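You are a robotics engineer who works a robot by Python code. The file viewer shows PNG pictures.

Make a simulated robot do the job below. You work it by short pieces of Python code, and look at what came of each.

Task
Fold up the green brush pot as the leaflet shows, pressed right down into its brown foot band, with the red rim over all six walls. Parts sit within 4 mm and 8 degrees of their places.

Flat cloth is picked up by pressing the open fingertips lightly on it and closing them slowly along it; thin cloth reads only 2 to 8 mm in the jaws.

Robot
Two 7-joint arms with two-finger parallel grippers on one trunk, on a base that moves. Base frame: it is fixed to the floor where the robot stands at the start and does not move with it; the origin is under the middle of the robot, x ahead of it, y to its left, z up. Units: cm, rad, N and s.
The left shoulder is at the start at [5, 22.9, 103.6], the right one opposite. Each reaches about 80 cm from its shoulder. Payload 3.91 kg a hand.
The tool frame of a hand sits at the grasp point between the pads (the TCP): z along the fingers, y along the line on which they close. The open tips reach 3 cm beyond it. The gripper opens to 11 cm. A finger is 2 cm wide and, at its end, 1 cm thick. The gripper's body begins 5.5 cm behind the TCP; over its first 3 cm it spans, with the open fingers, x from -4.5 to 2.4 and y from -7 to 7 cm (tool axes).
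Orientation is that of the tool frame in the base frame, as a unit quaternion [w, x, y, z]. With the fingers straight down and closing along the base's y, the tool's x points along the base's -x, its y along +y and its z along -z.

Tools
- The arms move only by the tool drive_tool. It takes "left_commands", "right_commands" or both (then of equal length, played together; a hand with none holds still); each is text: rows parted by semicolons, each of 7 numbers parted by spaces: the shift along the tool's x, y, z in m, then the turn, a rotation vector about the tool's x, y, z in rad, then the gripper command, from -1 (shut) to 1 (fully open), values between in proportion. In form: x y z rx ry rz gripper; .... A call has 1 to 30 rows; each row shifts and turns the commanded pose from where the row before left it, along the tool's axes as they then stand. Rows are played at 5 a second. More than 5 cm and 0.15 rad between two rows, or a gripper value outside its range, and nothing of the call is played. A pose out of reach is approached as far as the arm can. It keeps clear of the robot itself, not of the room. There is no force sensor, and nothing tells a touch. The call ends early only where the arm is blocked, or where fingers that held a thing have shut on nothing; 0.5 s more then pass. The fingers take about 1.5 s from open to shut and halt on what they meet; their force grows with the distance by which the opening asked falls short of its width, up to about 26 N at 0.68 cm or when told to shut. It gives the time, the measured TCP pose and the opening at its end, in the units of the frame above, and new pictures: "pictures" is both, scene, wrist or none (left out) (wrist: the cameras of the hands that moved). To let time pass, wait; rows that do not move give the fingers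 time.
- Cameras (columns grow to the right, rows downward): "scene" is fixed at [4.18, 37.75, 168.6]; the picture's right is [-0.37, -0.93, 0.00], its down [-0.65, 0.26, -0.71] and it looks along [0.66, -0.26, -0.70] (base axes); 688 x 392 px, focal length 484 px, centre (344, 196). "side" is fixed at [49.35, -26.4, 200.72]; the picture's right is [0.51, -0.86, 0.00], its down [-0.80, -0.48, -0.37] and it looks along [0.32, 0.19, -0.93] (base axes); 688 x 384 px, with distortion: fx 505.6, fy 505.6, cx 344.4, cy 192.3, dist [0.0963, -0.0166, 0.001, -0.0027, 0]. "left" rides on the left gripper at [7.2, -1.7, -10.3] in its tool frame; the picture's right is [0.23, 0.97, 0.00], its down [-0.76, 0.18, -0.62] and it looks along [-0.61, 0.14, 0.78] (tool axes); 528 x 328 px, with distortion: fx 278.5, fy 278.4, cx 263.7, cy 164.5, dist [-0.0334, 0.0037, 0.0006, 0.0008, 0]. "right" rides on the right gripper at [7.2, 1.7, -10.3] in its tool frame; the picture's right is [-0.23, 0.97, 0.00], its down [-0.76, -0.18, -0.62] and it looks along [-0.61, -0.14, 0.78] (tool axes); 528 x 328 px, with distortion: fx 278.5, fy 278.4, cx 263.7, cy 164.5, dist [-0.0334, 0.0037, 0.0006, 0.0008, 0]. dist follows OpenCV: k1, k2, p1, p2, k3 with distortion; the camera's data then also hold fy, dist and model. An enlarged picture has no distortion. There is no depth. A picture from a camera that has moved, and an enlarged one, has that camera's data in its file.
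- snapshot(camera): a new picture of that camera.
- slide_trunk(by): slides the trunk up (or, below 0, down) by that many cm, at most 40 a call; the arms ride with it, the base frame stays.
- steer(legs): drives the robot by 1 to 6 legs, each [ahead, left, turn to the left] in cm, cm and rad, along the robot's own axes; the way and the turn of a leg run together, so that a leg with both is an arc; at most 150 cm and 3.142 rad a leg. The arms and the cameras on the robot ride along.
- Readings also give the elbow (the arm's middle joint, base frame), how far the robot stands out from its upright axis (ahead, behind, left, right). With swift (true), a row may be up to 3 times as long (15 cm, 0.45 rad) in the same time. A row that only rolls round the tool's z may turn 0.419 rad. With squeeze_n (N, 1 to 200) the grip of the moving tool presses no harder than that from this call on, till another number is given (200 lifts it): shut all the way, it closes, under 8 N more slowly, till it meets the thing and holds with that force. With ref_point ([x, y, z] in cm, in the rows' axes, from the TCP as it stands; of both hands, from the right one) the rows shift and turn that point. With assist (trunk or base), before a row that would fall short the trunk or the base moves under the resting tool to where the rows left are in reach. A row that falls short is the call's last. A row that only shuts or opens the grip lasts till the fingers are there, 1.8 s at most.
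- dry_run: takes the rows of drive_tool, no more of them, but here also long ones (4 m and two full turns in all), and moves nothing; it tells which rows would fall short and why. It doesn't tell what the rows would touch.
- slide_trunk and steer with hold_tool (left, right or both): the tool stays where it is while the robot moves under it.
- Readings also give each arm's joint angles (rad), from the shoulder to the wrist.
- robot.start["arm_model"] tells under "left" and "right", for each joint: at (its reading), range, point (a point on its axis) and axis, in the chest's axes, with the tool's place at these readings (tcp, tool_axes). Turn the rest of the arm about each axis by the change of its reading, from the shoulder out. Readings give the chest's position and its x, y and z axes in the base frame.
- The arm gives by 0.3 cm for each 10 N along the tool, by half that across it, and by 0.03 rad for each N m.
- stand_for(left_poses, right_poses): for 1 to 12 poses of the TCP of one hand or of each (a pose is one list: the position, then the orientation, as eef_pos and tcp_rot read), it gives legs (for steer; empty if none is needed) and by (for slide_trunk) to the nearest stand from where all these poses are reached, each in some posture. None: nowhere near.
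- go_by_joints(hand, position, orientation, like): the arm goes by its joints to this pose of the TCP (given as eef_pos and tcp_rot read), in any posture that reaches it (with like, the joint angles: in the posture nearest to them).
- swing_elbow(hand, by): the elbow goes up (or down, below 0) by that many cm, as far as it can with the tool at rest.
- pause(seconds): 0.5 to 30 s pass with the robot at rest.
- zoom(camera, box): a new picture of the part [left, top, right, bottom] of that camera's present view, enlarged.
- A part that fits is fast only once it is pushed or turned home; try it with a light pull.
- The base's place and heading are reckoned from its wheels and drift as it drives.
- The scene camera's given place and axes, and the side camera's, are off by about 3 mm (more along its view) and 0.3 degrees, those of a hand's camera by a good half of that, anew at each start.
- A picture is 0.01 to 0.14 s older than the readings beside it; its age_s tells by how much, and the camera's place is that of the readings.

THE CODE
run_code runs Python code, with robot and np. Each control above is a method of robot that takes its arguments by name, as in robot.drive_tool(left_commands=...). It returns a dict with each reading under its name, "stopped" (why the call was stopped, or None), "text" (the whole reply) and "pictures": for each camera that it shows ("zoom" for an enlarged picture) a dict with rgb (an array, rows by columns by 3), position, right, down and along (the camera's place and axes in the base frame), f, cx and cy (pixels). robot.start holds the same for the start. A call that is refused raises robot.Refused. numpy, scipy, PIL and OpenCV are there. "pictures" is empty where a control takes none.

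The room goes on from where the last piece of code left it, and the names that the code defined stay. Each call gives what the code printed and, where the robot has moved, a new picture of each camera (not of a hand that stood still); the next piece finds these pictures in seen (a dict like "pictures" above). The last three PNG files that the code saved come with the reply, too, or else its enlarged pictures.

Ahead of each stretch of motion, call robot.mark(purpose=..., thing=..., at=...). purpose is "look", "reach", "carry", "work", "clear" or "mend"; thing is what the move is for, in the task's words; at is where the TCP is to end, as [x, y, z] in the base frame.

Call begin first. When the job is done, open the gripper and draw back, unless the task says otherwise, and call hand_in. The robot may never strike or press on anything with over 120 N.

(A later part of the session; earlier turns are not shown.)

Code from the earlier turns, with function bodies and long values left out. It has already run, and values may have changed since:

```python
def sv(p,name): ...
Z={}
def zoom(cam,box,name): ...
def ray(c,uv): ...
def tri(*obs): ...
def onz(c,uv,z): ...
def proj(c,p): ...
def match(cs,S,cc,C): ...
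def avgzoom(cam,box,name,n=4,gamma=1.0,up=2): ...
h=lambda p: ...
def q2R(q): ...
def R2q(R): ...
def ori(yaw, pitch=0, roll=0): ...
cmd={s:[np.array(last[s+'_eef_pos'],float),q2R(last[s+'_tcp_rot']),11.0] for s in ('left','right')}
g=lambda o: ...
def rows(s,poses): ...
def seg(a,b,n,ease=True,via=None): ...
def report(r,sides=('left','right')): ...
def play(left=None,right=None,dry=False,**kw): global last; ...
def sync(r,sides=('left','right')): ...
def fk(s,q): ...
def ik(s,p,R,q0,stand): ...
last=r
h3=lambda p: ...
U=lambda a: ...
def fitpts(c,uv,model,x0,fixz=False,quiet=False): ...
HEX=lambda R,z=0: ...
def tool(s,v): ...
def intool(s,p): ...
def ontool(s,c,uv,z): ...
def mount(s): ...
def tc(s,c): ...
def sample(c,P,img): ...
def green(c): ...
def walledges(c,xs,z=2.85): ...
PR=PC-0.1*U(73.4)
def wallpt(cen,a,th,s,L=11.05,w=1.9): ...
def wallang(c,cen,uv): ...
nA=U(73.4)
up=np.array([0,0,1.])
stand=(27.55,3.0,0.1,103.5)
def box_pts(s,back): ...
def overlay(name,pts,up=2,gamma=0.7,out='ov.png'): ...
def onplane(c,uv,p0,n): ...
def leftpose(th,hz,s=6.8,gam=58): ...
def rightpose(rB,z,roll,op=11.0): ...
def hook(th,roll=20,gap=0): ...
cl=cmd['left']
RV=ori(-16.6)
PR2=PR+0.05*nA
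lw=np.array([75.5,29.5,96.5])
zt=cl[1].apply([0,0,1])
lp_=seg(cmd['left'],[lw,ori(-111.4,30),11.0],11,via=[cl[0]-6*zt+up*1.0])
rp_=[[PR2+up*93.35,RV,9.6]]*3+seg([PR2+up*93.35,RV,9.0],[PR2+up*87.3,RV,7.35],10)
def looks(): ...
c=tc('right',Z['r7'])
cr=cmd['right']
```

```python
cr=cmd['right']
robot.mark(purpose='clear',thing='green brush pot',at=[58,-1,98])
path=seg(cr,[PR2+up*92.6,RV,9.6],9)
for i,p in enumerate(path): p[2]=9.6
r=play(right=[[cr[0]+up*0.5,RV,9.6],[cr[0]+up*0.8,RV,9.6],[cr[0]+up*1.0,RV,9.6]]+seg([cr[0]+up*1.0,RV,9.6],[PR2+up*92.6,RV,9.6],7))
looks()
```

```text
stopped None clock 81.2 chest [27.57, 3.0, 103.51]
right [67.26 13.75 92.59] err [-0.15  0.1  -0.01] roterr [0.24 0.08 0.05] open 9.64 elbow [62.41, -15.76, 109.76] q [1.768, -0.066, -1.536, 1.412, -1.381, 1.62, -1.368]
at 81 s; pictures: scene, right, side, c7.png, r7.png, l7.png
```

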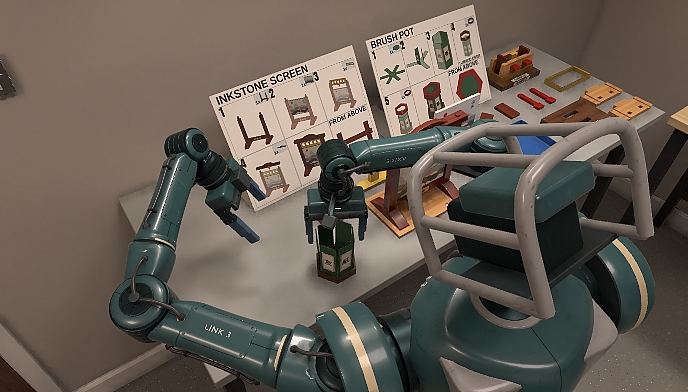

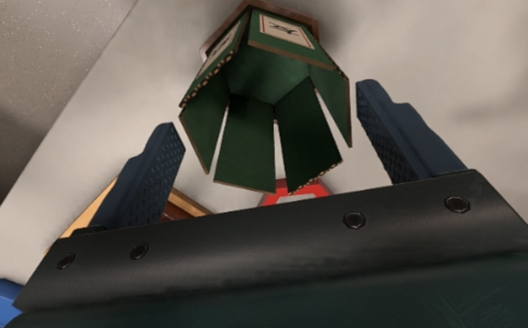

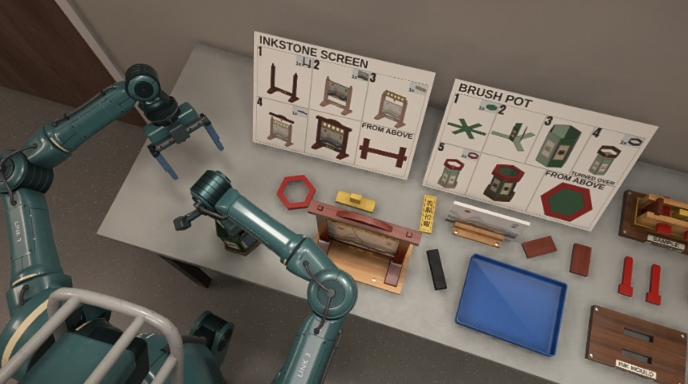

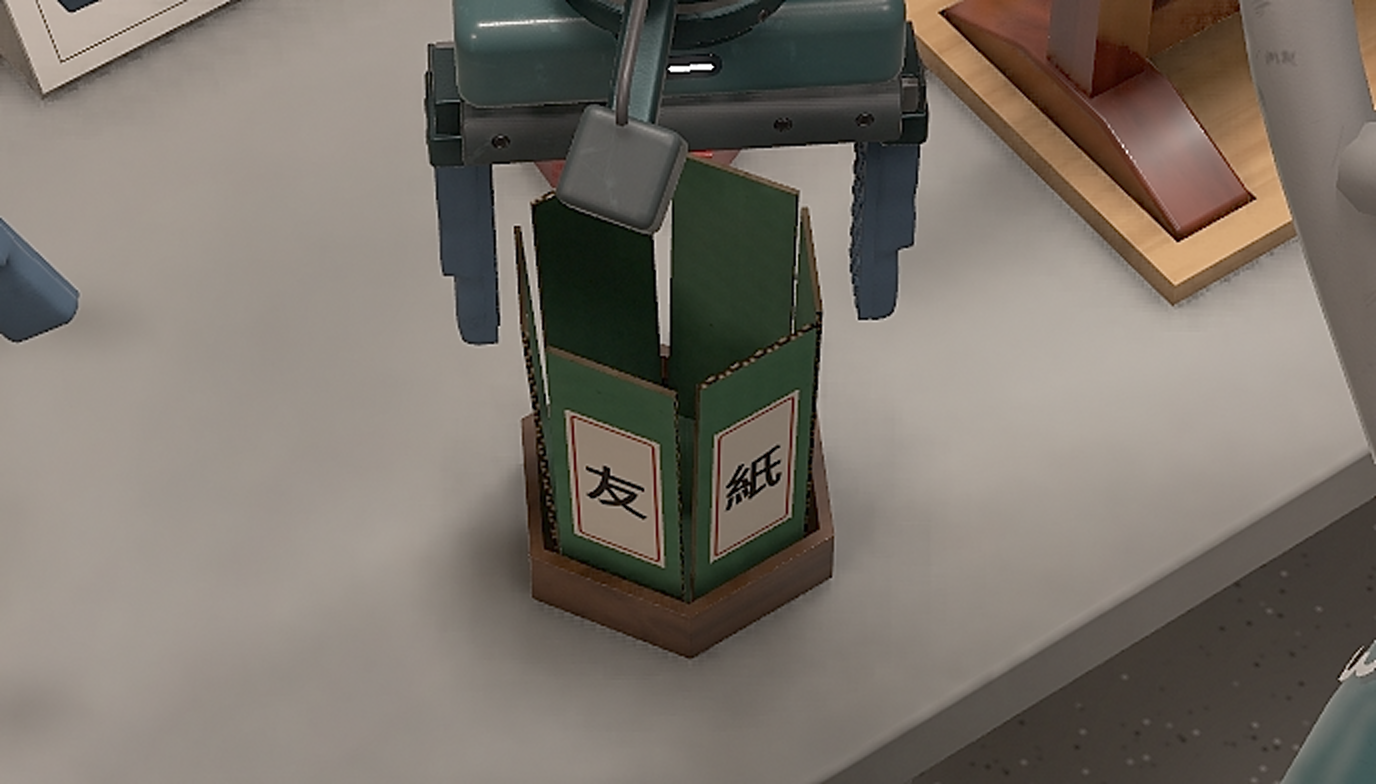

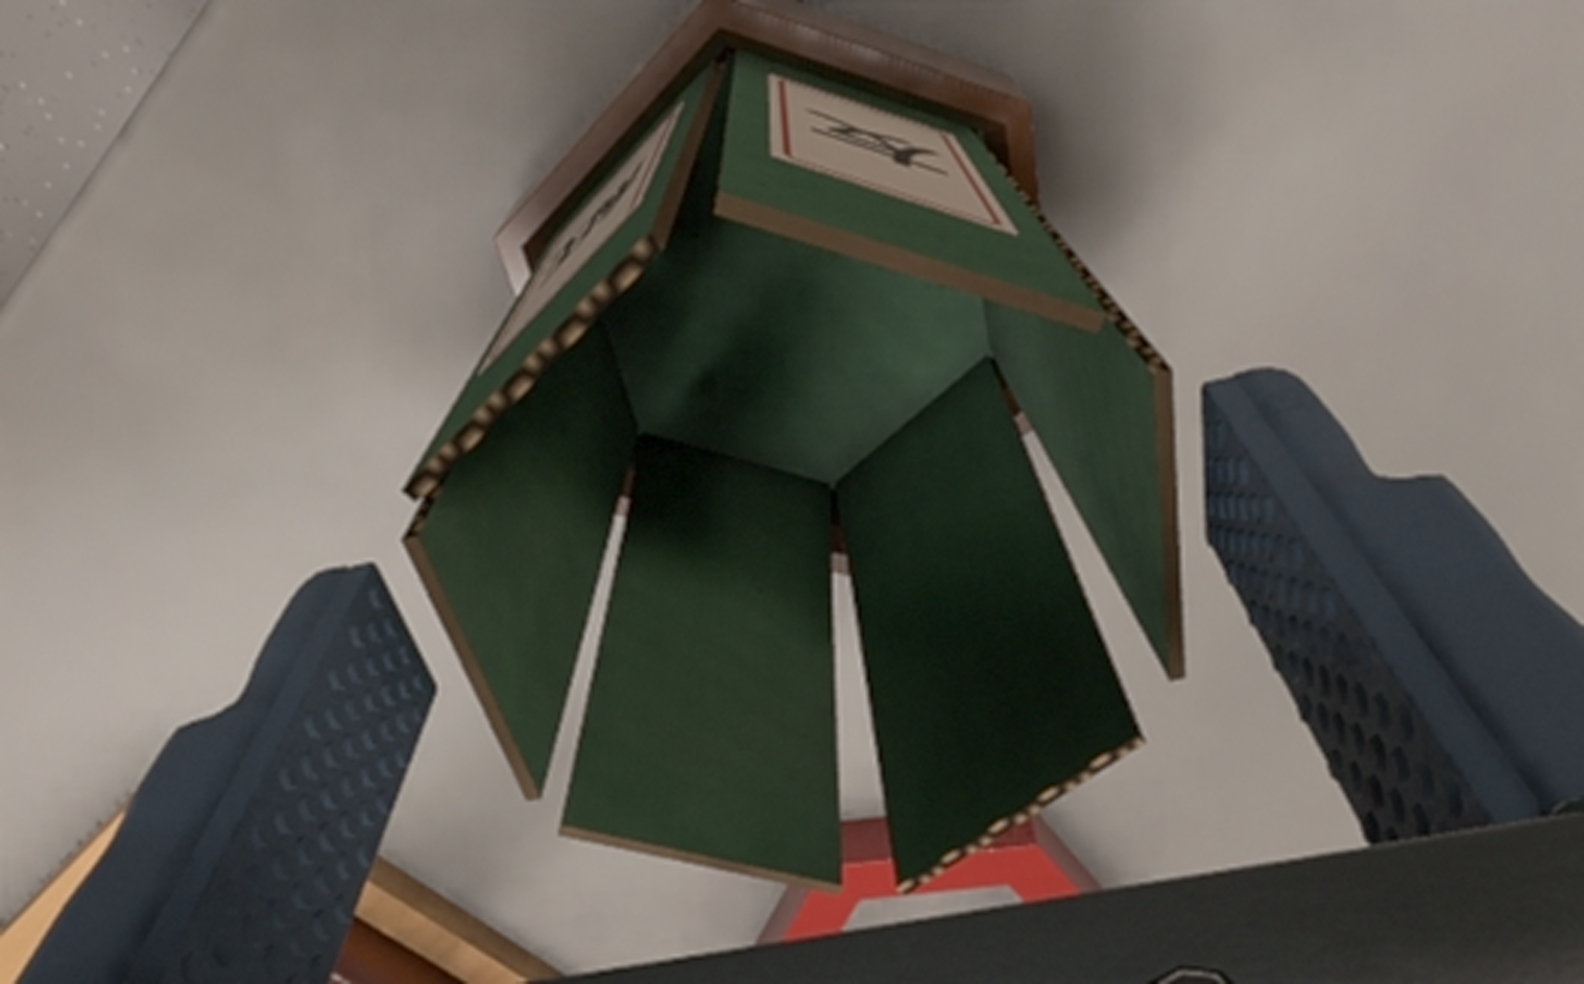

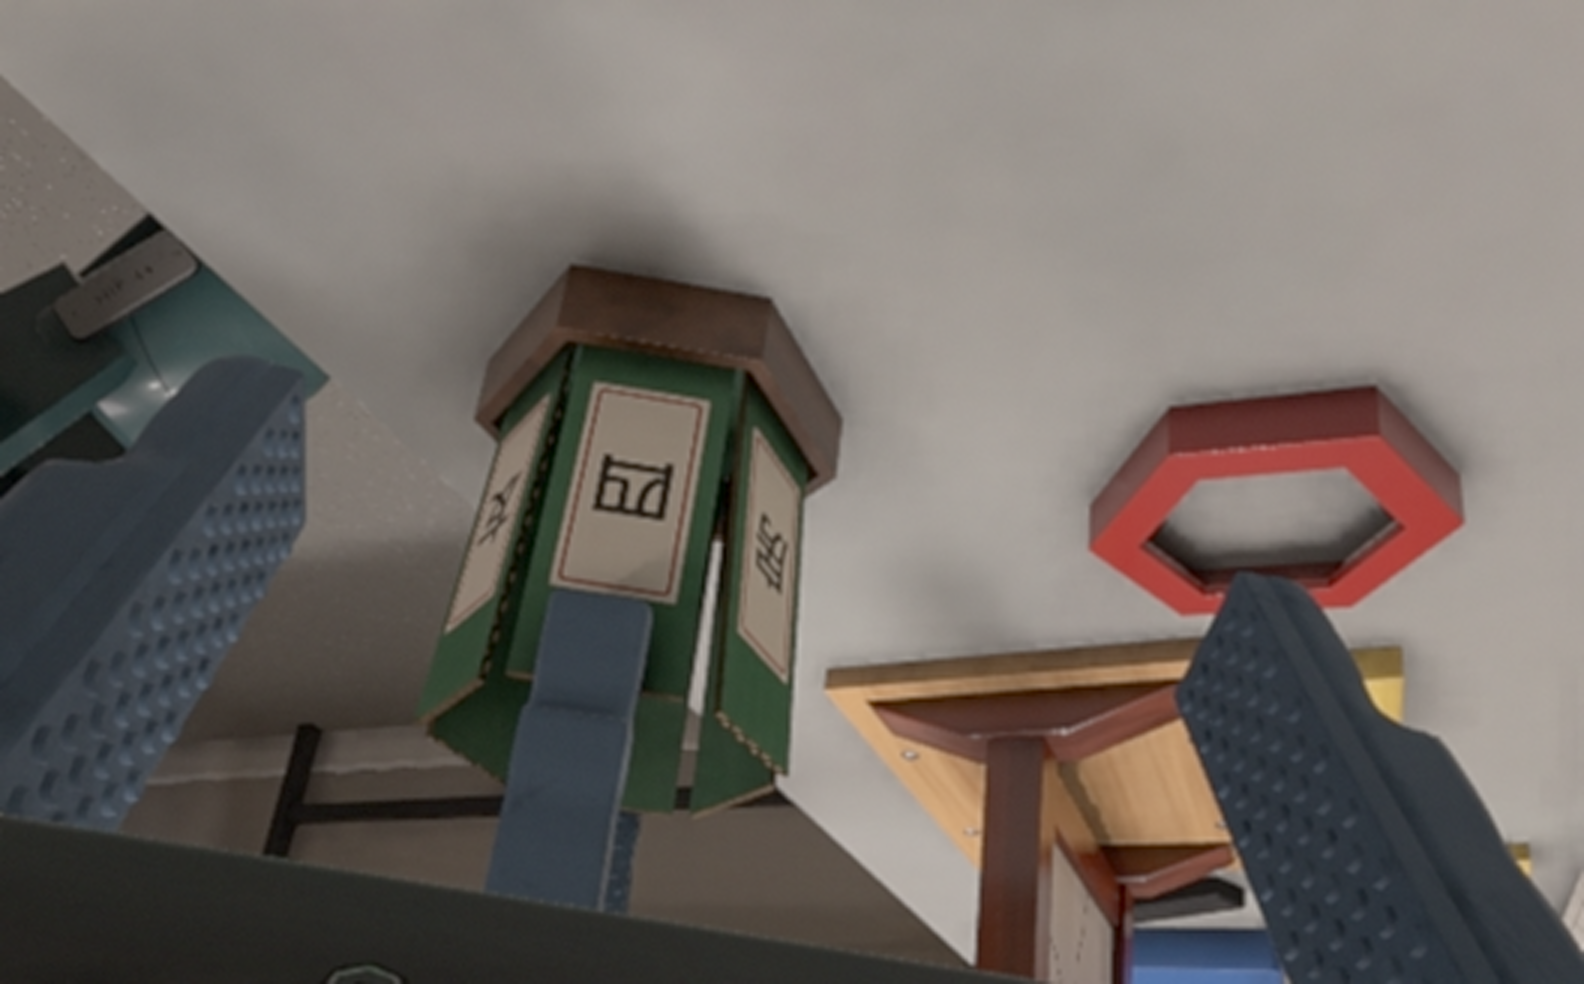

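```python
Z['r_top']=Z['r7'];Z['l_pot']=Z['l7'];Z['c_pot']=Z['c7'];Rtop=dict(last)
c=tc('right',Z['r7'])
W={30:[(718,192),(1107,313)],90:[(1172,370),(1184,677)],150:[(1145,740),(903,894)],210:[(841,891),(559,834)],270:[(528,799),(403,540)],330:[(403,490),(650,236)]}
for z in(1.55,1.65):
    rr={}
    for a,pp in W.items():
        P=np.array([onz(c,h3(p),z) for p in pp]);rr[a]=(P@U(a)).mean();print(z,a,P@U(a),P@U(a+90),np.linalg.norm(P[0]-P[1]).round(3))
    print('spans',[round(rr[a]+rr[a+180],2) for a in(30,90,150)],'centre',sum(rr[a]*U(a) for a in rr)/3)
```

```text
1.55 30 [4.03 4.07] [-1.85  1.95] 3.795
1.55 90 [4.3  4.29] [-1.85  1.88] 3.728
1.55 150 [4.25 4.26] [-1.93  1.85] 3.78
1.55 210 [3.92 4.  ] [-1.96  1.8 ] 3.763
1.55 270 [3.74 3.76] [-1.92  1.81] 3.726
1.55 330 [3.79 3.77] [-1.87  1.85] 3.721
spans [np.float64(8.01), np.float64(8.04), np.float64(8.04)] centre [-0.11  0.28  0.  ]
1.65 30 [4.01 4.04] [-1.84  1.98] 3.827
1.65 90 [4.32 4.31] [-1.8   1.96] 3.76
1.65 150 [4.33 4.34] [-1.91  1.9 ] 3.812
1.65 210 [4.01 4.09] [-1.99  1.8 ] 3.795
1.65 270 [3.78 3.8 ] [-1.99  1.76] 3.757
1.65 330 [3.78 3.76] [-1.93  1.82] 3.753
spans [np.float64(8.07), np.float64(8.11), np.float64(8.11)] centre [-0.17  0.26  0.  ]
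at 81 s; pictures: none, as the robot has not moved
```

```python
PP=np.array([67.33,13.72,0]);uD=U(43.4)
RS=ori(-136.6,-90);print(RS.as_matrix())
def gpts(s,op):
    P=[[x,sg*(op/2+t),z] for x in(-1,1) for sg in(-1,1) for t in(0,1.3) for z in(3,0,-3,-5.5)]
    P+=[[x,y,z] for x in(-2.3,2.3) for y in(-5.6,0,5.6) for z in(-5.5,-10)]+[[-4.5,y,z] for y in(-1.6,1.6) for z in(-5.5,-9)]
    return np.array(P+box_pts(s,(0,2.5)))
def potclear(s,a):
    P=a[0]+a[1].apply(gpts(s,a[2]));dr=np.linalg.norm((P-PP)[:,:2],axis=1)-4.7;dz=P[:,2]-91.1
    return round(float(np.hypot(dr.clip(0),dz.clip(0)).min()),1),round(float(P[:,2].min()),1)
cr=cmd['right'];pre=PP-10*uD+up*87.8
p1=seg(cr,[cr[0]+up*2.2,cr[1],9.6],2,ease=False)
p2=seg(p1[-1],[pre,RS,9.6],23,via=[cr[0]+up*7-2*uD,PP-13*uD+up*96])
path=p1+p2
q=np.array(last['right_joint angles'])
for a in path[::2]+[[PP-0.2*uD+up*87.8,RS,9.6]]:
    q,e,el=ik('right',a[0],a[1],q,stand);print(a[0],potclear('right',a),q,round(e,2),el,'wrist',a[0]-19*a[1].apply([0,0,1]))
d=play(right=path+seg(path[-1],[PP-0.2*uD+up*87.8,RS,9.6],4),dry=True)
```

```text
[[ 0.    0.69  0.73]
 [ 0.   -0.73  0.69]
 [ 1.   -0.   -0.  ]]
[67.41 13.65 93.7 ] (0.1, 90.7) [ 1.79 -0.06 -1.52  1.4  -1.36  1.64 -1.37] 0.0 [ 62.67 -15.94 110.17] wrist [ 67.41  13.65 112.7 ]
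[67.32 13.57 95.06] (0.8, 91.9) [ 1.8  -0.04 -1.49  1.41 -1.35  1.64 -1.35] 0.0 [ 62.64 -16.55 110.61] wrist [ 67.46  12.93 114.05]
[66.97 13.24 95.75] (1.1, 92.0) [ 1.78  0.03 -1.46  1.49 -1.34  1.57 -1.24] 0.0 [ 62.91 -18.75 110.14] wrist [ 67.42  10.65 114.57]
[66.32 12.63 96.44] (1.4, 92.0) [ 1.74  0.13 -1.41  1.61 -1.34  1.46 -1.1 ] 0.0 [ 63.06 -21.94 109.18] wrist [ 66.9    7.37 114.69]
[65.33 11.71 96.89] (2.0, 91.9) [ 1.69  0.26 -1.37  1.77 -1.38  1.32 -0.91] 0.0 [ 62.79 -25.89 107.59] wrist [ 65.6    3.37 113.95]
[64.08 10.55 96.9 ] (3.0, 91.6) [ 1.62  0.4  -1.33  1.96 -1.48  1.15 -0.67] 0.0 [ 61.86 -30.12 105.34] wrist [ 63.4   -0.85 112.09]
[62.71  9.27 96.39] (4.2, 91.0) [ 1.51  0.53 -1.3   2.16 -1.69  0.98 -0.38] 0.0 [ 60.25 -33.97 102.23] wrist [ 60.41  -4.69 109.07]
[61.43  8.09 95.35] (4.1, 90.4) [ 1.31  0.63 -1.25  2.34 -2.03  0.89 -0.05] 0.0 [ 58.05 -36.58  97.31] wrist [ 56.97  -7.57 105.15]
[60.44  7.17 93.88] (2.8, 89.7) [ 1.02  0.66 -1.16  2.48 -2.45  0.89  0.22] 0.0 [ 54.78 -37.44  90.68] wrist [ 53.54  -9.14 100.77]
[59.85  6.64 92.15] (2.6, 88.8) [ 0.57  0.56 -0.98  2.49 -2.75  0.89  0.2 ] 1.19 [ 48.18 -34.9   81.22] wrist [50.58 -9.38 96.45]
[59.69  6.49 90.4 ] (3.1, 86.4) [ 0.    0.25 -0.71  2.49 -2.84  0.86 -0.2 ] 0.96 [ 34.17 -26.21  73.13] wrist [48.37 -8.6  92.64]
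[59.83  6.63 88.86] (3.6, 84.5) [-0.29  0.04 -0.63  2.48 -2.84  0.74 -0.44] 0.0 [ 25.16 -20.05  73.34] wrist [46.97 -7.33 89.68]
[60.06  6.85 87.8 ] (3.8, 83.3) [-0.4  -0.02 -0.62  2.43 -2.84  0.61 -0.5 ] 0.0 [ 22.14 -18.06  74.31] wrist [46.26 -6.21 87.8 ]
[67.18 13.58 87.8 ] (0.1, 83.3) [-0.21 -0.31 -0.6   2.13 -2.84  0.65 -0.62] 0.0 [28.23 -9.35 74.61] wrist [53.38  0.53 87.8 ]
right hand would fall short: row 19, 20, 25, 26, 27, 28, 29 (row 19: joint 4 at its end (1 is at the shoulder); short by 1.0 cm and 0.122 rad; another posture of the arm reaches the last pose; with assist the robot looks for a place from which the rows are in reach)
at 81 s; pictures: scene, side
```

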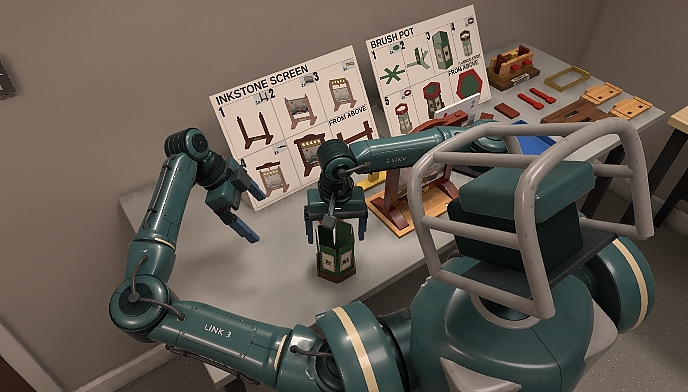

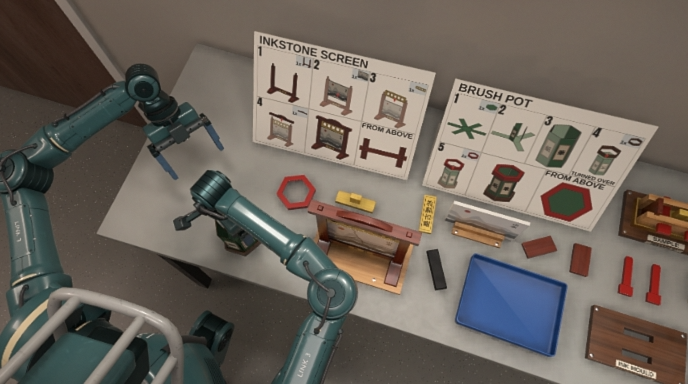

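```python
def sidepose(yaw,pitch,tipx,tipz,op):
    R=ori(yaw,pitch);return [PP+tipx*U(yaw)+up*tipz-3*R.apply([0,0,1]),R,op]
for yaw,pitch,tipx in((43.4,62,-0.8),(43.4,55,-1.3),(73.4,65,0.6)):
    print(yaw,pitch)
    cr=cmd['right'];fin=sidepose(yaw,pitch,tipx,86,11.0)
    p1=[[cr[0],cr[1],11.0]]
    path=seg(p1[-1],fin,17,via=[cr[0]+up*1.5-1*U(yaw),cr[0]-4*U(yaw)-up*1.5])
    q=np.array(last['right_joint angles'])
    for a in path[::2]:
        q,e,el=ik('right',a[0],a[1],q,stand);print(a[0],potclear('right',a),q,round(e,2),el,'wrist',a[0]-19*a[1].apply([0,0,1]))
    d=play(right=path,dry=True)
```

```text
43.4 62
[67.34 13.59 92.71] (0.8, 89.6) [ 1.78 -0.05 -1.54  1.44 -1.4   1.61 -1.38] 0.0 [ 62.78 -16.29 109.85] wrist [ 66.78  13.45 111.7 ]
[67.1  13.37 92.95] (0.6, 89.5) [ 1.79 -0.02 -1.54  1.54 -1.47  1.56 -1.39] 0.0 [ 62.76 -17.31 110.44] wrist [ 64.74  12.66 111.78]
[66.69 12.98 92.96] (0.4, 89.1) [ 1.81  0.03 -1.56  1.69 -1.59  1.5  -1.41] 0.0 [ 62.71 -18.8  111.  ] wrist [ 61.95  11.26 111.28]
[66.15 12.47 92.55] (0.0, 88.5) [ 1.82  0.09 -1.59  1.86 -1.75  1.42 -1.41] 0.0 [ 62.66 -20.54 111.27] wrist [ 58.89   9.26 109.82]
[65.58 11.95 91.7 ] (0.0, 87.7) [ 1.82  0.14 -1.64  2.02 -1.97  1.34 -1.4 ] 0.0 [ 62.63 -22.29 111.03] wrist [ 56.12   6.84 107.36]
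[65.12 11.54 90.52] (0.0, 86.8) [ 1.8   0.19 -1.72  2.15 -2.23  1.28 -1.4 ] 0.0 [ 62.68 -23.83 110.12] wrist [ 54.08   4.38 104.23]
[64.86 11.32 89.25] (0.3, 86.1) [ 1.76  0.23 -1.81  2.24 -2.5   1.23 -1.4 ] 0.0 [ 62.77 -25.12 108.65] wrist [ 52.96   2.24 100.94]
[64.79 11.29 88.13] (0.6, 85.5) [ 1.71  0.27 -1.89  2.28 -2.73  1.18 -1.41] 0.0 [ 62.8  -26.14 107.09] wrist [52.6   0.69 98.13]
[64.82 11.35 87.41] (0.8, 83.8) [ 1.64  0.3  -1.88  2.28 -2.84  1.15 -1.49] 0.55 [ 62.75 -27.17 104.96] wrist [52.64 -0.18 96.33]
every row is in reach
43.4 55
[67.34 13.59 92.71] (0.8, 89.6) [ 1.78 -0.05 -1.54  1.44 -1.4   1.61 -1.38] 0.0 [ 62.78 -16.27 109.82] wrist [ 66.84  13.47 111.71]
[67.1  13.37 92.95] (0.6, 89.5) [ 1.79 -0.02 -1.54  1.53 -1.46  1.57 -1.4 ] 0.0 [ 62.77 -17.21 110.35] wrist [ 65.    12.74 111.82]
[66.69 12.98 92.96] (0.4, 89.2) [ 1.81  0.03 -1.55  1.67 -1.56  1.51 -1.43] 0.0 [ 62.74 -18.63 110.85] wrist [ 62.47  11.44 111.42]
[66.14 12.46 92.57] (0.0, 88.6) [ 1.82  0.08 -1.58  1.82 -1.7   1.43 -1.45] 0.0 [ 62.71 -20.34 111.09] wrist [ 59.66   9.56 110.2 ]
[65.55 11.92 91.75] (0.0, 87.8) [ 1.82  0.14 -1.62  1.98 -1.88  1.35 -1.47] 0.0 [ 62.67 -22.12 110.9 ] wrist [ 57.06   7.29 108.1 ]
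[65.05 11.47 90.63] (0.0, 86.9) [ 1.8   0.19 -1.68  2.11 -2.1   1.28 -1.48] 0.0 [ 62.67 -23.77 110.2 ] wrist [ 55.07   4.93 105.41]
[64.73 11.2  89.42] (0.3, 86.1) [ 1.76  0.24 -1.75  2.2  -2.33  1.22 -1.5 ] 0.0 [ 62.7  -25.16 109.04] wrist [ 53.87   2.86 102.59]
[64.61 11.12 88.38] (0.6, 85.5) [ 1.73  0.27 -1.82  2.25 -2.53  1.16 -1.52] 0.0 [ 62.69 -26.24 107.78] wrist [ 53.38   1.32 100.17]
[64.6  11.14 87.72] (0.8, 85.2) [ 1.7   0.29 -1.86  2.27 -2.65  1.12 -1.54] 0.0 [ 62.66 -26.91 106.87] wrist [53.29  0.44 98.62]
every row is in reach
73.4 65
[67.38 13.57 92.71] (0.8, 89.5) [ 1.77 -0.04 -1.53  1.45 -1.4   1.6  -1.39] 0.0 [ 62.82 -16.49 109.77] wrist [ 66.82  13.25 111.7 ]
[67.29 13.25 92.95] (0.6, 89.2) [ 1.78  0.01 -1.53  1.57 -1.48  1.54 -1.45] 0.0 [ 62.91 -18.18 110.03] wrist [ 65.    11.77 111.75]
[67.13 12.73 92.96] (0.3, 88.7) [ 1.78  0.09 -1.53  1.73 -1.61  1.43 -1.53] 0.0 [ 62.96 -20.73 109.94] wrist [ 62.75   9.32 111.13]
[66.93 12.08 92.55] (0.0, 88.0) [ 1.75  0.2  -1.55  1.9  -1.77  1.3  -1.63] 0.0 [ 62.86 -23.92 109.16] wrist [ 60.69   6.07 109.46]
[66.74 11.48 91.68] (0.0, 87.1) [ 1.7   0.31 -1.58  2.05 -1.98  1.13 -1.76] 0.0 [ 62.47 -27.38 107.5 ] wrist [ 59.38   2.52 106.73]
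[66.62 11.12 90.48] (0.0, 86.4) [ 1.63  0.42 -1.63  2.14 -2.19  0.93 -1.91] 0.0 [ 61.71 -30.58 105.16] wrist [ 59.12  -0.68 103.34]
[66.59 11.11 89.17] (0.2, 85.8) [ 1.56  0.5  -1.69  2.16 -2.36  0.72 -2.07] 0.0 [ 60.79 -32.9  102.91] wrist [59.77 -3.   99.91]
[66.65 11.38 88.02] (0.6, 84.6) [ 1.51  0.54 -1.73  2.14 -2.47  0.52 -2.2 ] 0.0 [ 60.16 -34.04 101.44] wrist [60.88 -4.3  97.06]
[66.72 11.69 87.27] (0.8, 82.9) [ 1.49  0.55 -1.77  2.1  -2.53  0.39 -2.28] 0.0 [ 59.96 -34.32 100.78] wrist [61.81 -4.81 95.3 ]
every row is in reach
at 81 s; pictures: scene, side
```

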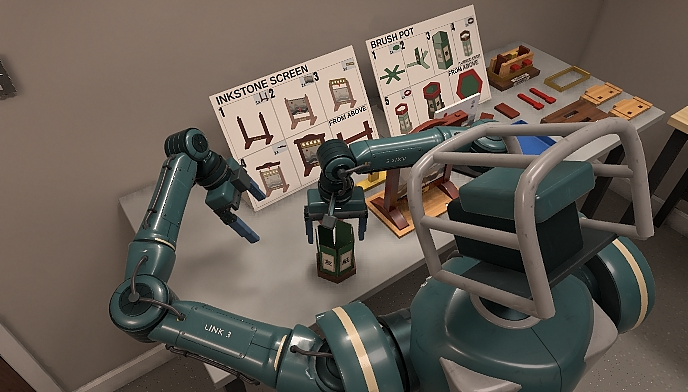

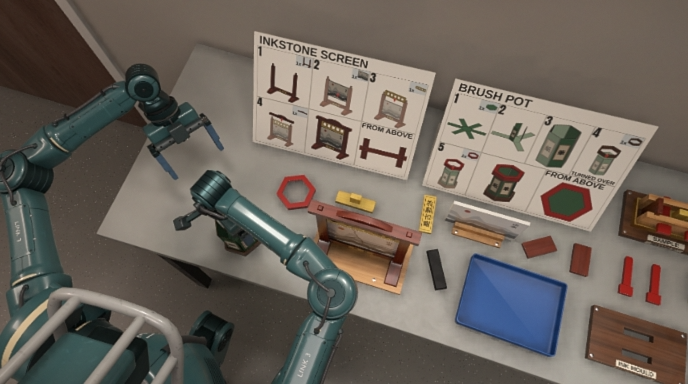

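```python
cr=cmd['right'];fin=sidepose(43.4,60,-1.2,86,11.0)
N=19
path=seg([cr[0],cr[1],11.0],fin,N,via=[cr[0]+up*7,cr[0]-4*uD+up*1.5])
sm=lambda t:(lambda u:3*u*u-2*u**3)(np.clip(t,0,1))
for i,p in enumerate(path):
    t=(i+1)/N;p[1]=ori(-16.6+60*sm(t/0.72),60*sm((t-0.15)/0.85))
print([potclear('right',a)[0] for a in path])
rim0=np.array([84.1,8.8,0]);cl=cmd['left']
lp_=[list(cl)]*10+seg(cl,[rim0+up*86.0,ori(-111.5),10.6],12,via=[np.array([83,20,96.]),rim0+up*92])
print([potclear('left',a)[0] for a in lp_])
d=play(left=lp_,right=path,dry=True)
if min(potclear('right',a)[0] for a in path)>=0.6 and 'every row' in d['text']:
    robot.mark(purpose='reach',thing='red rim',at=(rim0+up*83.2).tolist())
    r=play(left=lp_,right=path);looks()
```

```text
[0.8, 0.8, 0.8, 1.0, 1.4, 1.6, 1.7, 1.5, 1.2, 0.9, 0.8, 0.7, 0.7, 0.8, 0.8, 0.8, 0.8, 0.8, 0.8]
[11.5, 11.5, 11.5, 11.5, 11.5, 11.5, 11.5, 11.5, 11.5, 11.5, 10.5, 9.1, 7.5, 5.7, 4.5, 4.1, 4.5, 5.1, 5.6, 5.9, 6.1, 6.1]
every row is in reach
stopped None clock 86.1 chest [27.58, 3.0, 103.49]
left [84.    8.7  85.97] err [-0.1  -0.1  -0.03] roterr [ 0.06 -0.09  0.06] open 10.67 elbow [63.1, 30.74, 105.76] q [1.649, 0.216, -1.665, 1.098, 1.674, -1.539, -1.068]
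right [64.46 11.34 87.44] err [-0.11  0.23 -0.06] roterr [-0.39 -0.18 -0.16] open 11.02 elbow [62.28, -28.09, 101.42] q [1.518, 0.325, -1.785, 2.288, -2.822, 1.204, -1.627]
at 86 s; pictures: scene, right, left, side, c7.png, r7.png, l7.png
```

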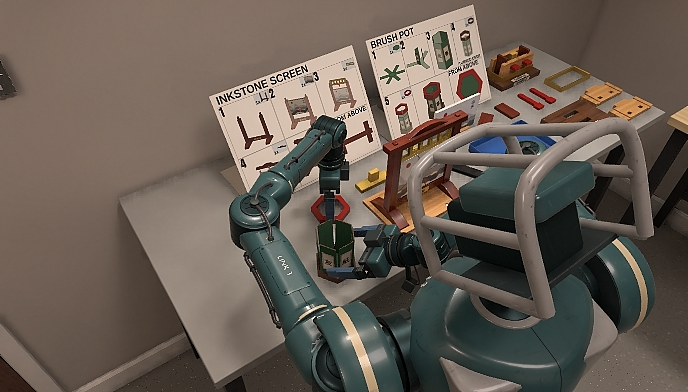

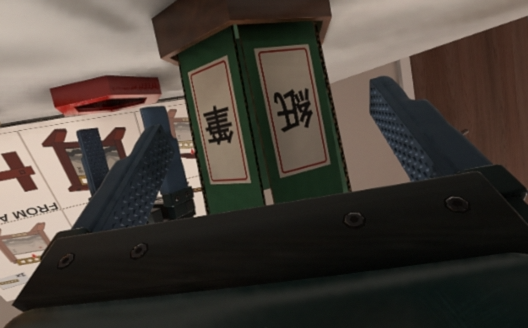

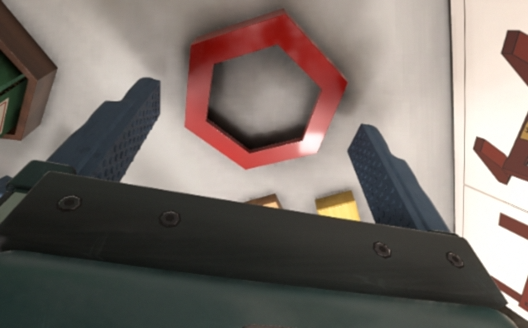

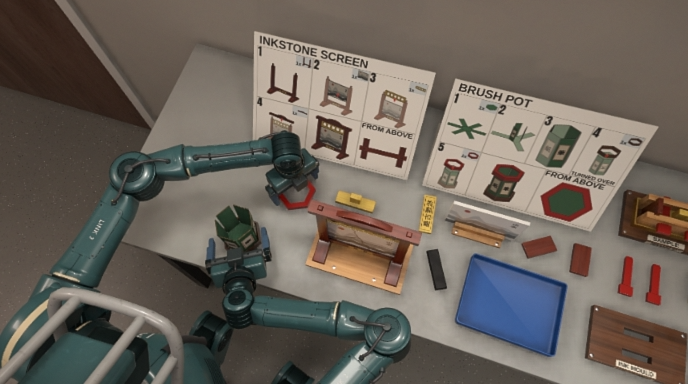

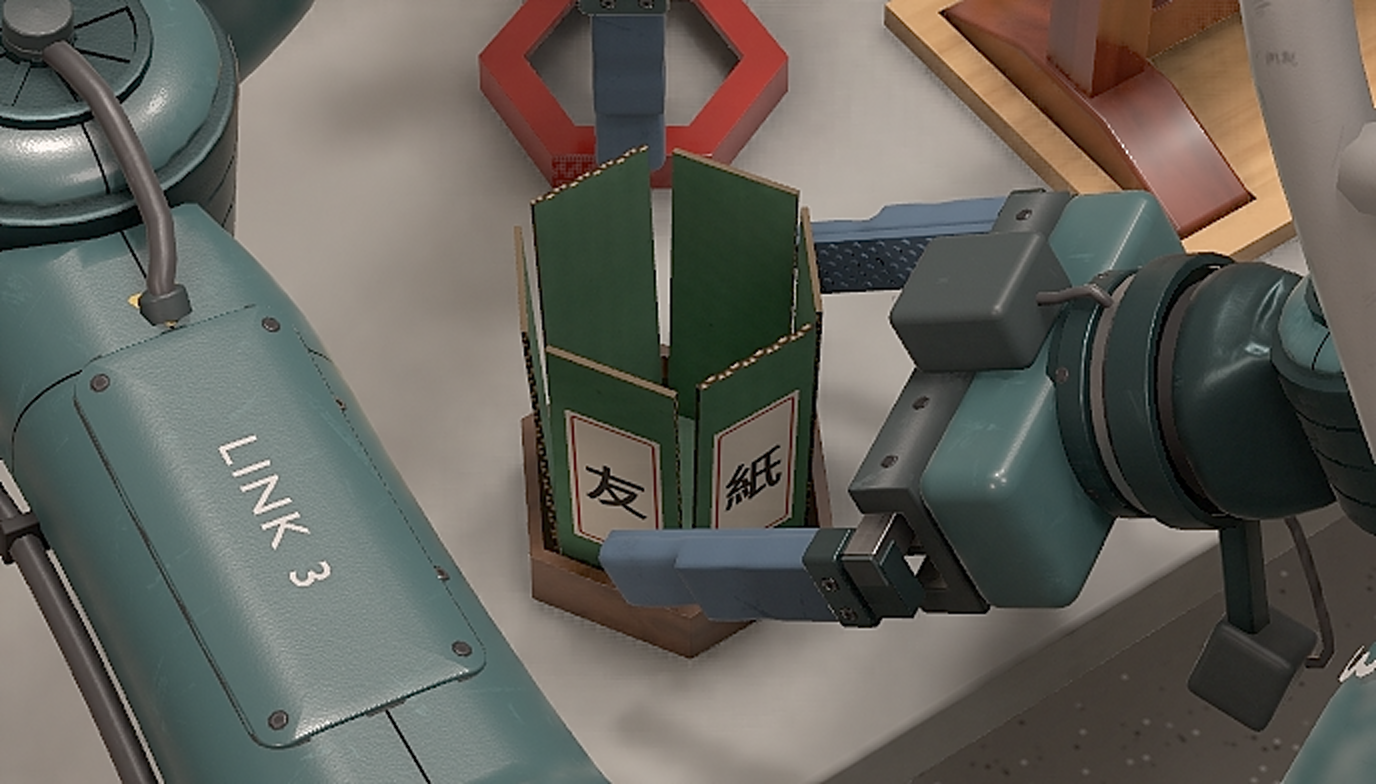

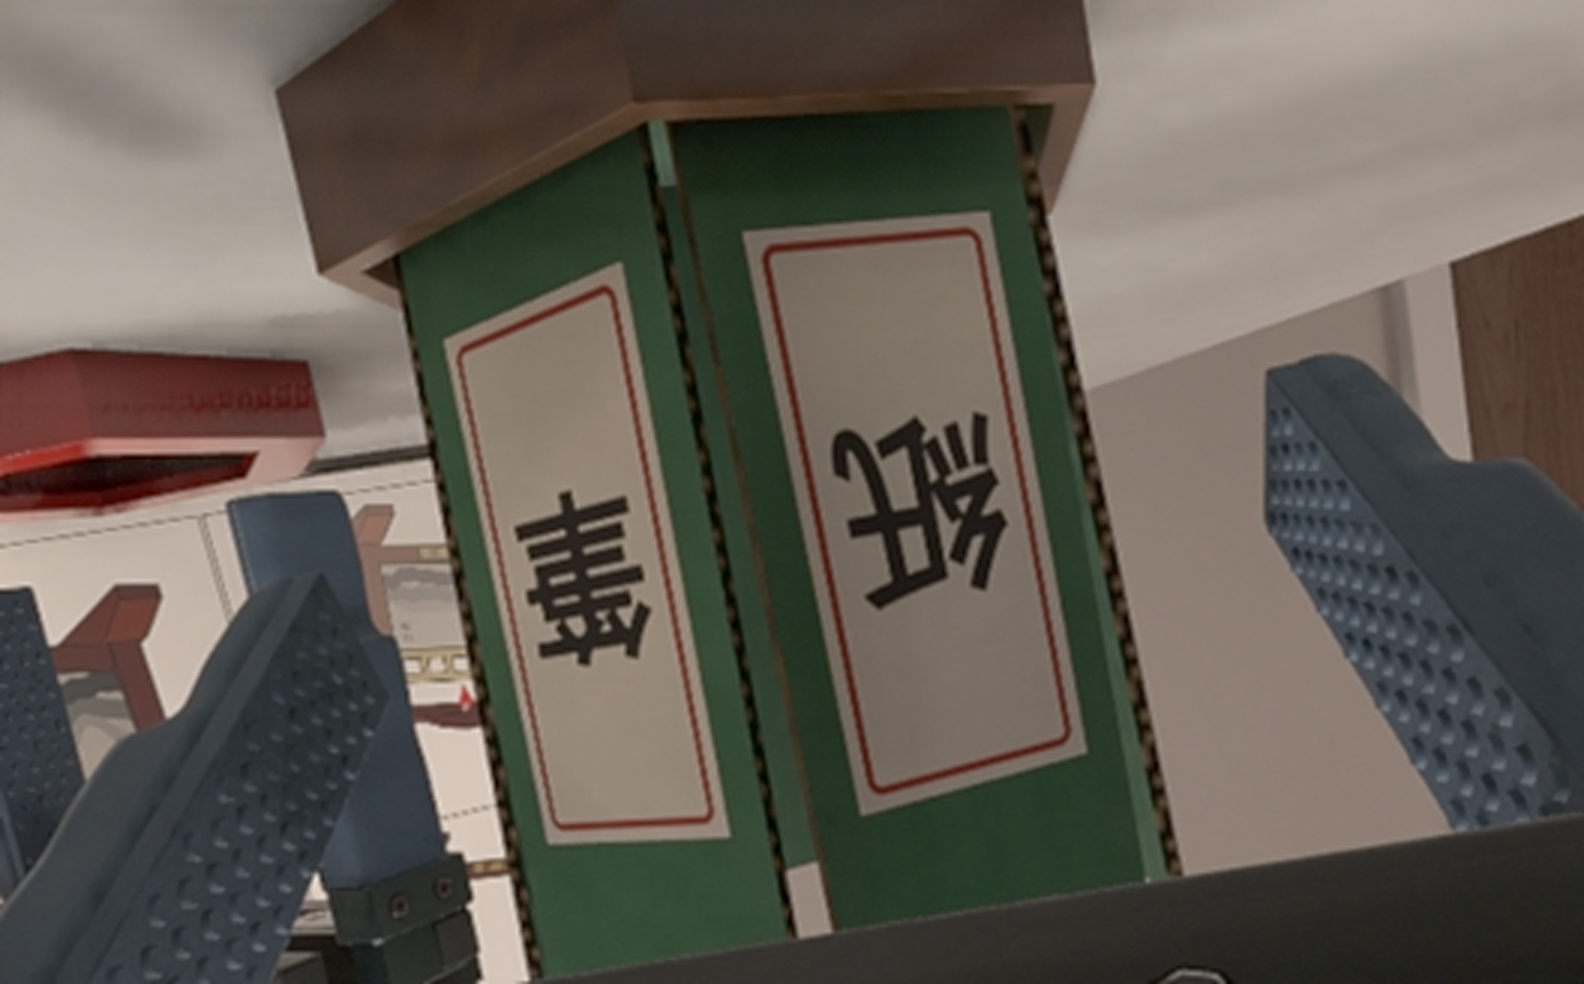

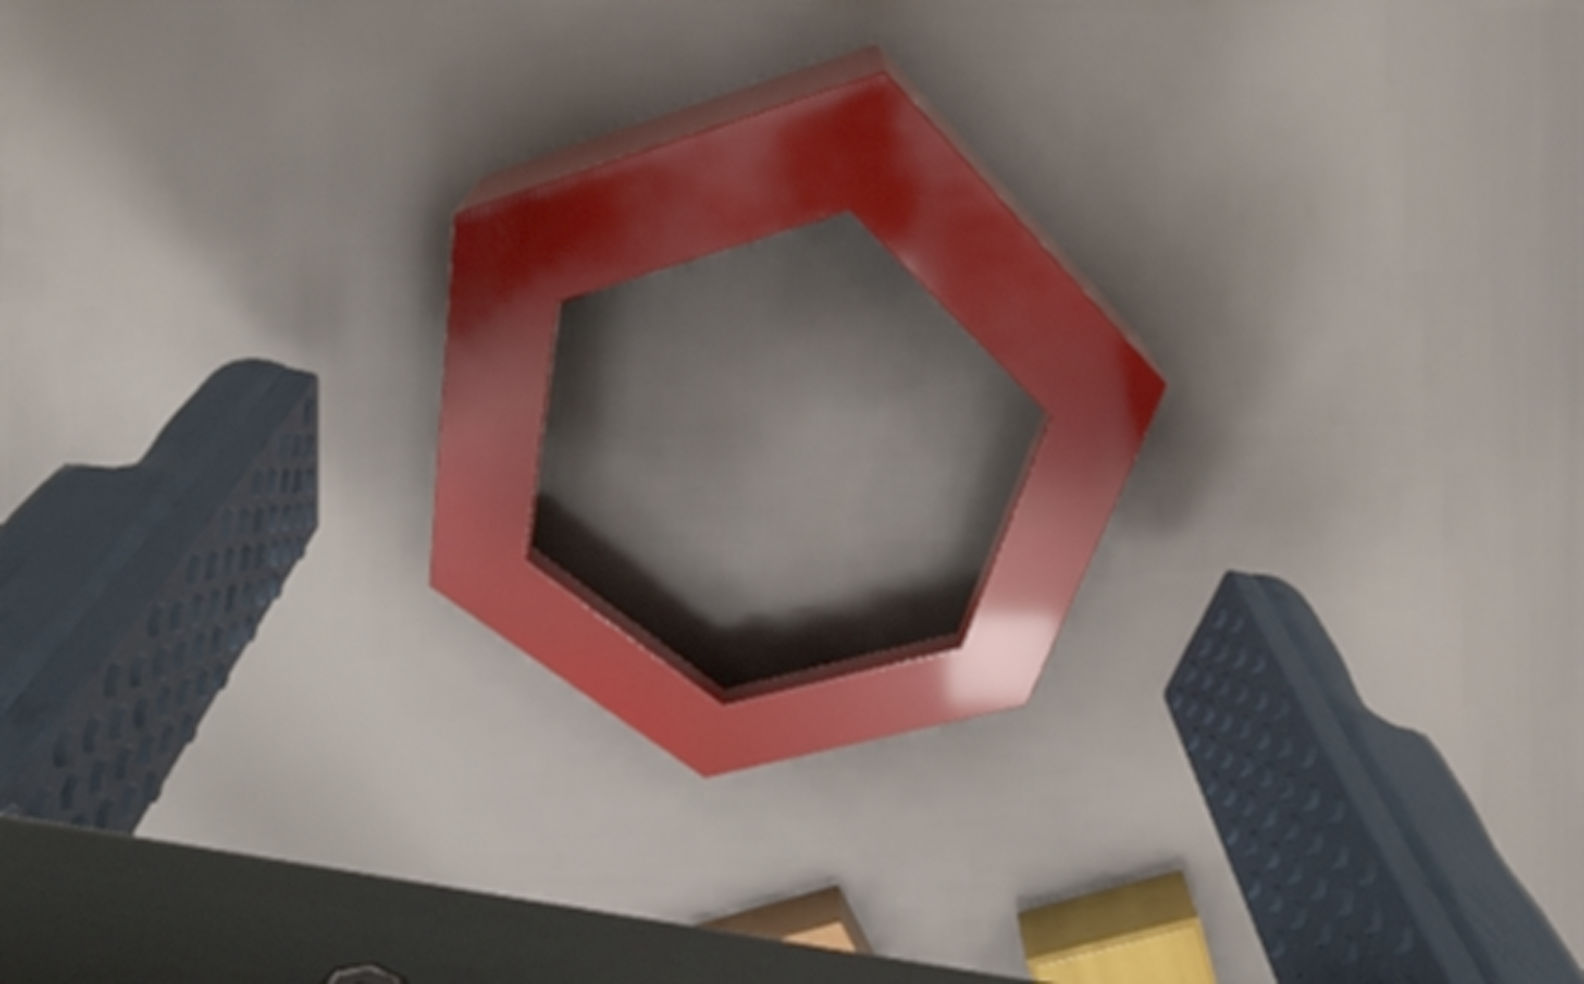

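```python
c=tc('left',Z['l7'])
RIM=HEX(4.99)+HEX(3.55)
x=fitpts(c,[h3(p) for p in [(885,70),(1166,383),(1028,702),(707,777),(430,583),(455,216),(849,210),(1051,415),(964,645),(724,704),(526,557),(561,299)]],RIM,[0,0,4.5,30])
off=cmd['left'][1].apply([x[0]+0.04,x[1]+0.1,0]);print(off)
xb=fitpts(Z['r7'],[h3(p) for p in [(318,273),(633,102),(1095,83),(277,91)]],HEX(5.0)+HEX(5.0,-2),[67.3,13.75,81.95,13.4]);print('lateral',(xb[:3]-last['right_eef_pos'])@U(133.4), intool('right',Z['r7']['position']))
cl=cmd['left'];gp=rim0+off+up*83.22
robot.mark(purpose='reach',thing='red rim',at=gp.tolist())
path=seg(cl,[gp,cl[1],10.0],4)
r=play(left=path+[path[-1],[gp,cl[1],0.0]],squeeze_n=25)
looks()
```

```text
fit [-0.08 -0.12  4.62 30.1 ] rms 0.45 [5, 0, 1, 2, 3, 4, 11, 6, 7, 8, 9, 10]
[-0.03 -0.03  0.  ]
fit [67.43 13.83 81.75 13.69] rms 0.36 [4, 3, 2, 10]
lateral -0.22892914518865717 [  7.47   1.62 -10.34]
stopped None clock 88.2 chest [27.58, 2.9, 103.49]
left [83.94  8.73 83.18] err [-0.13 -0.04 -0.04] roterr [ 0.06 -0.09  0.06] open 8.54 elbow [63.51, 30.42, 104.9] q [1.621, 0.213, -1.707, 1.094, 1.67, -1.482, -1.07]
at 88 s; pictures: scene, left, side, c7.png, r7.png, l7.png
```

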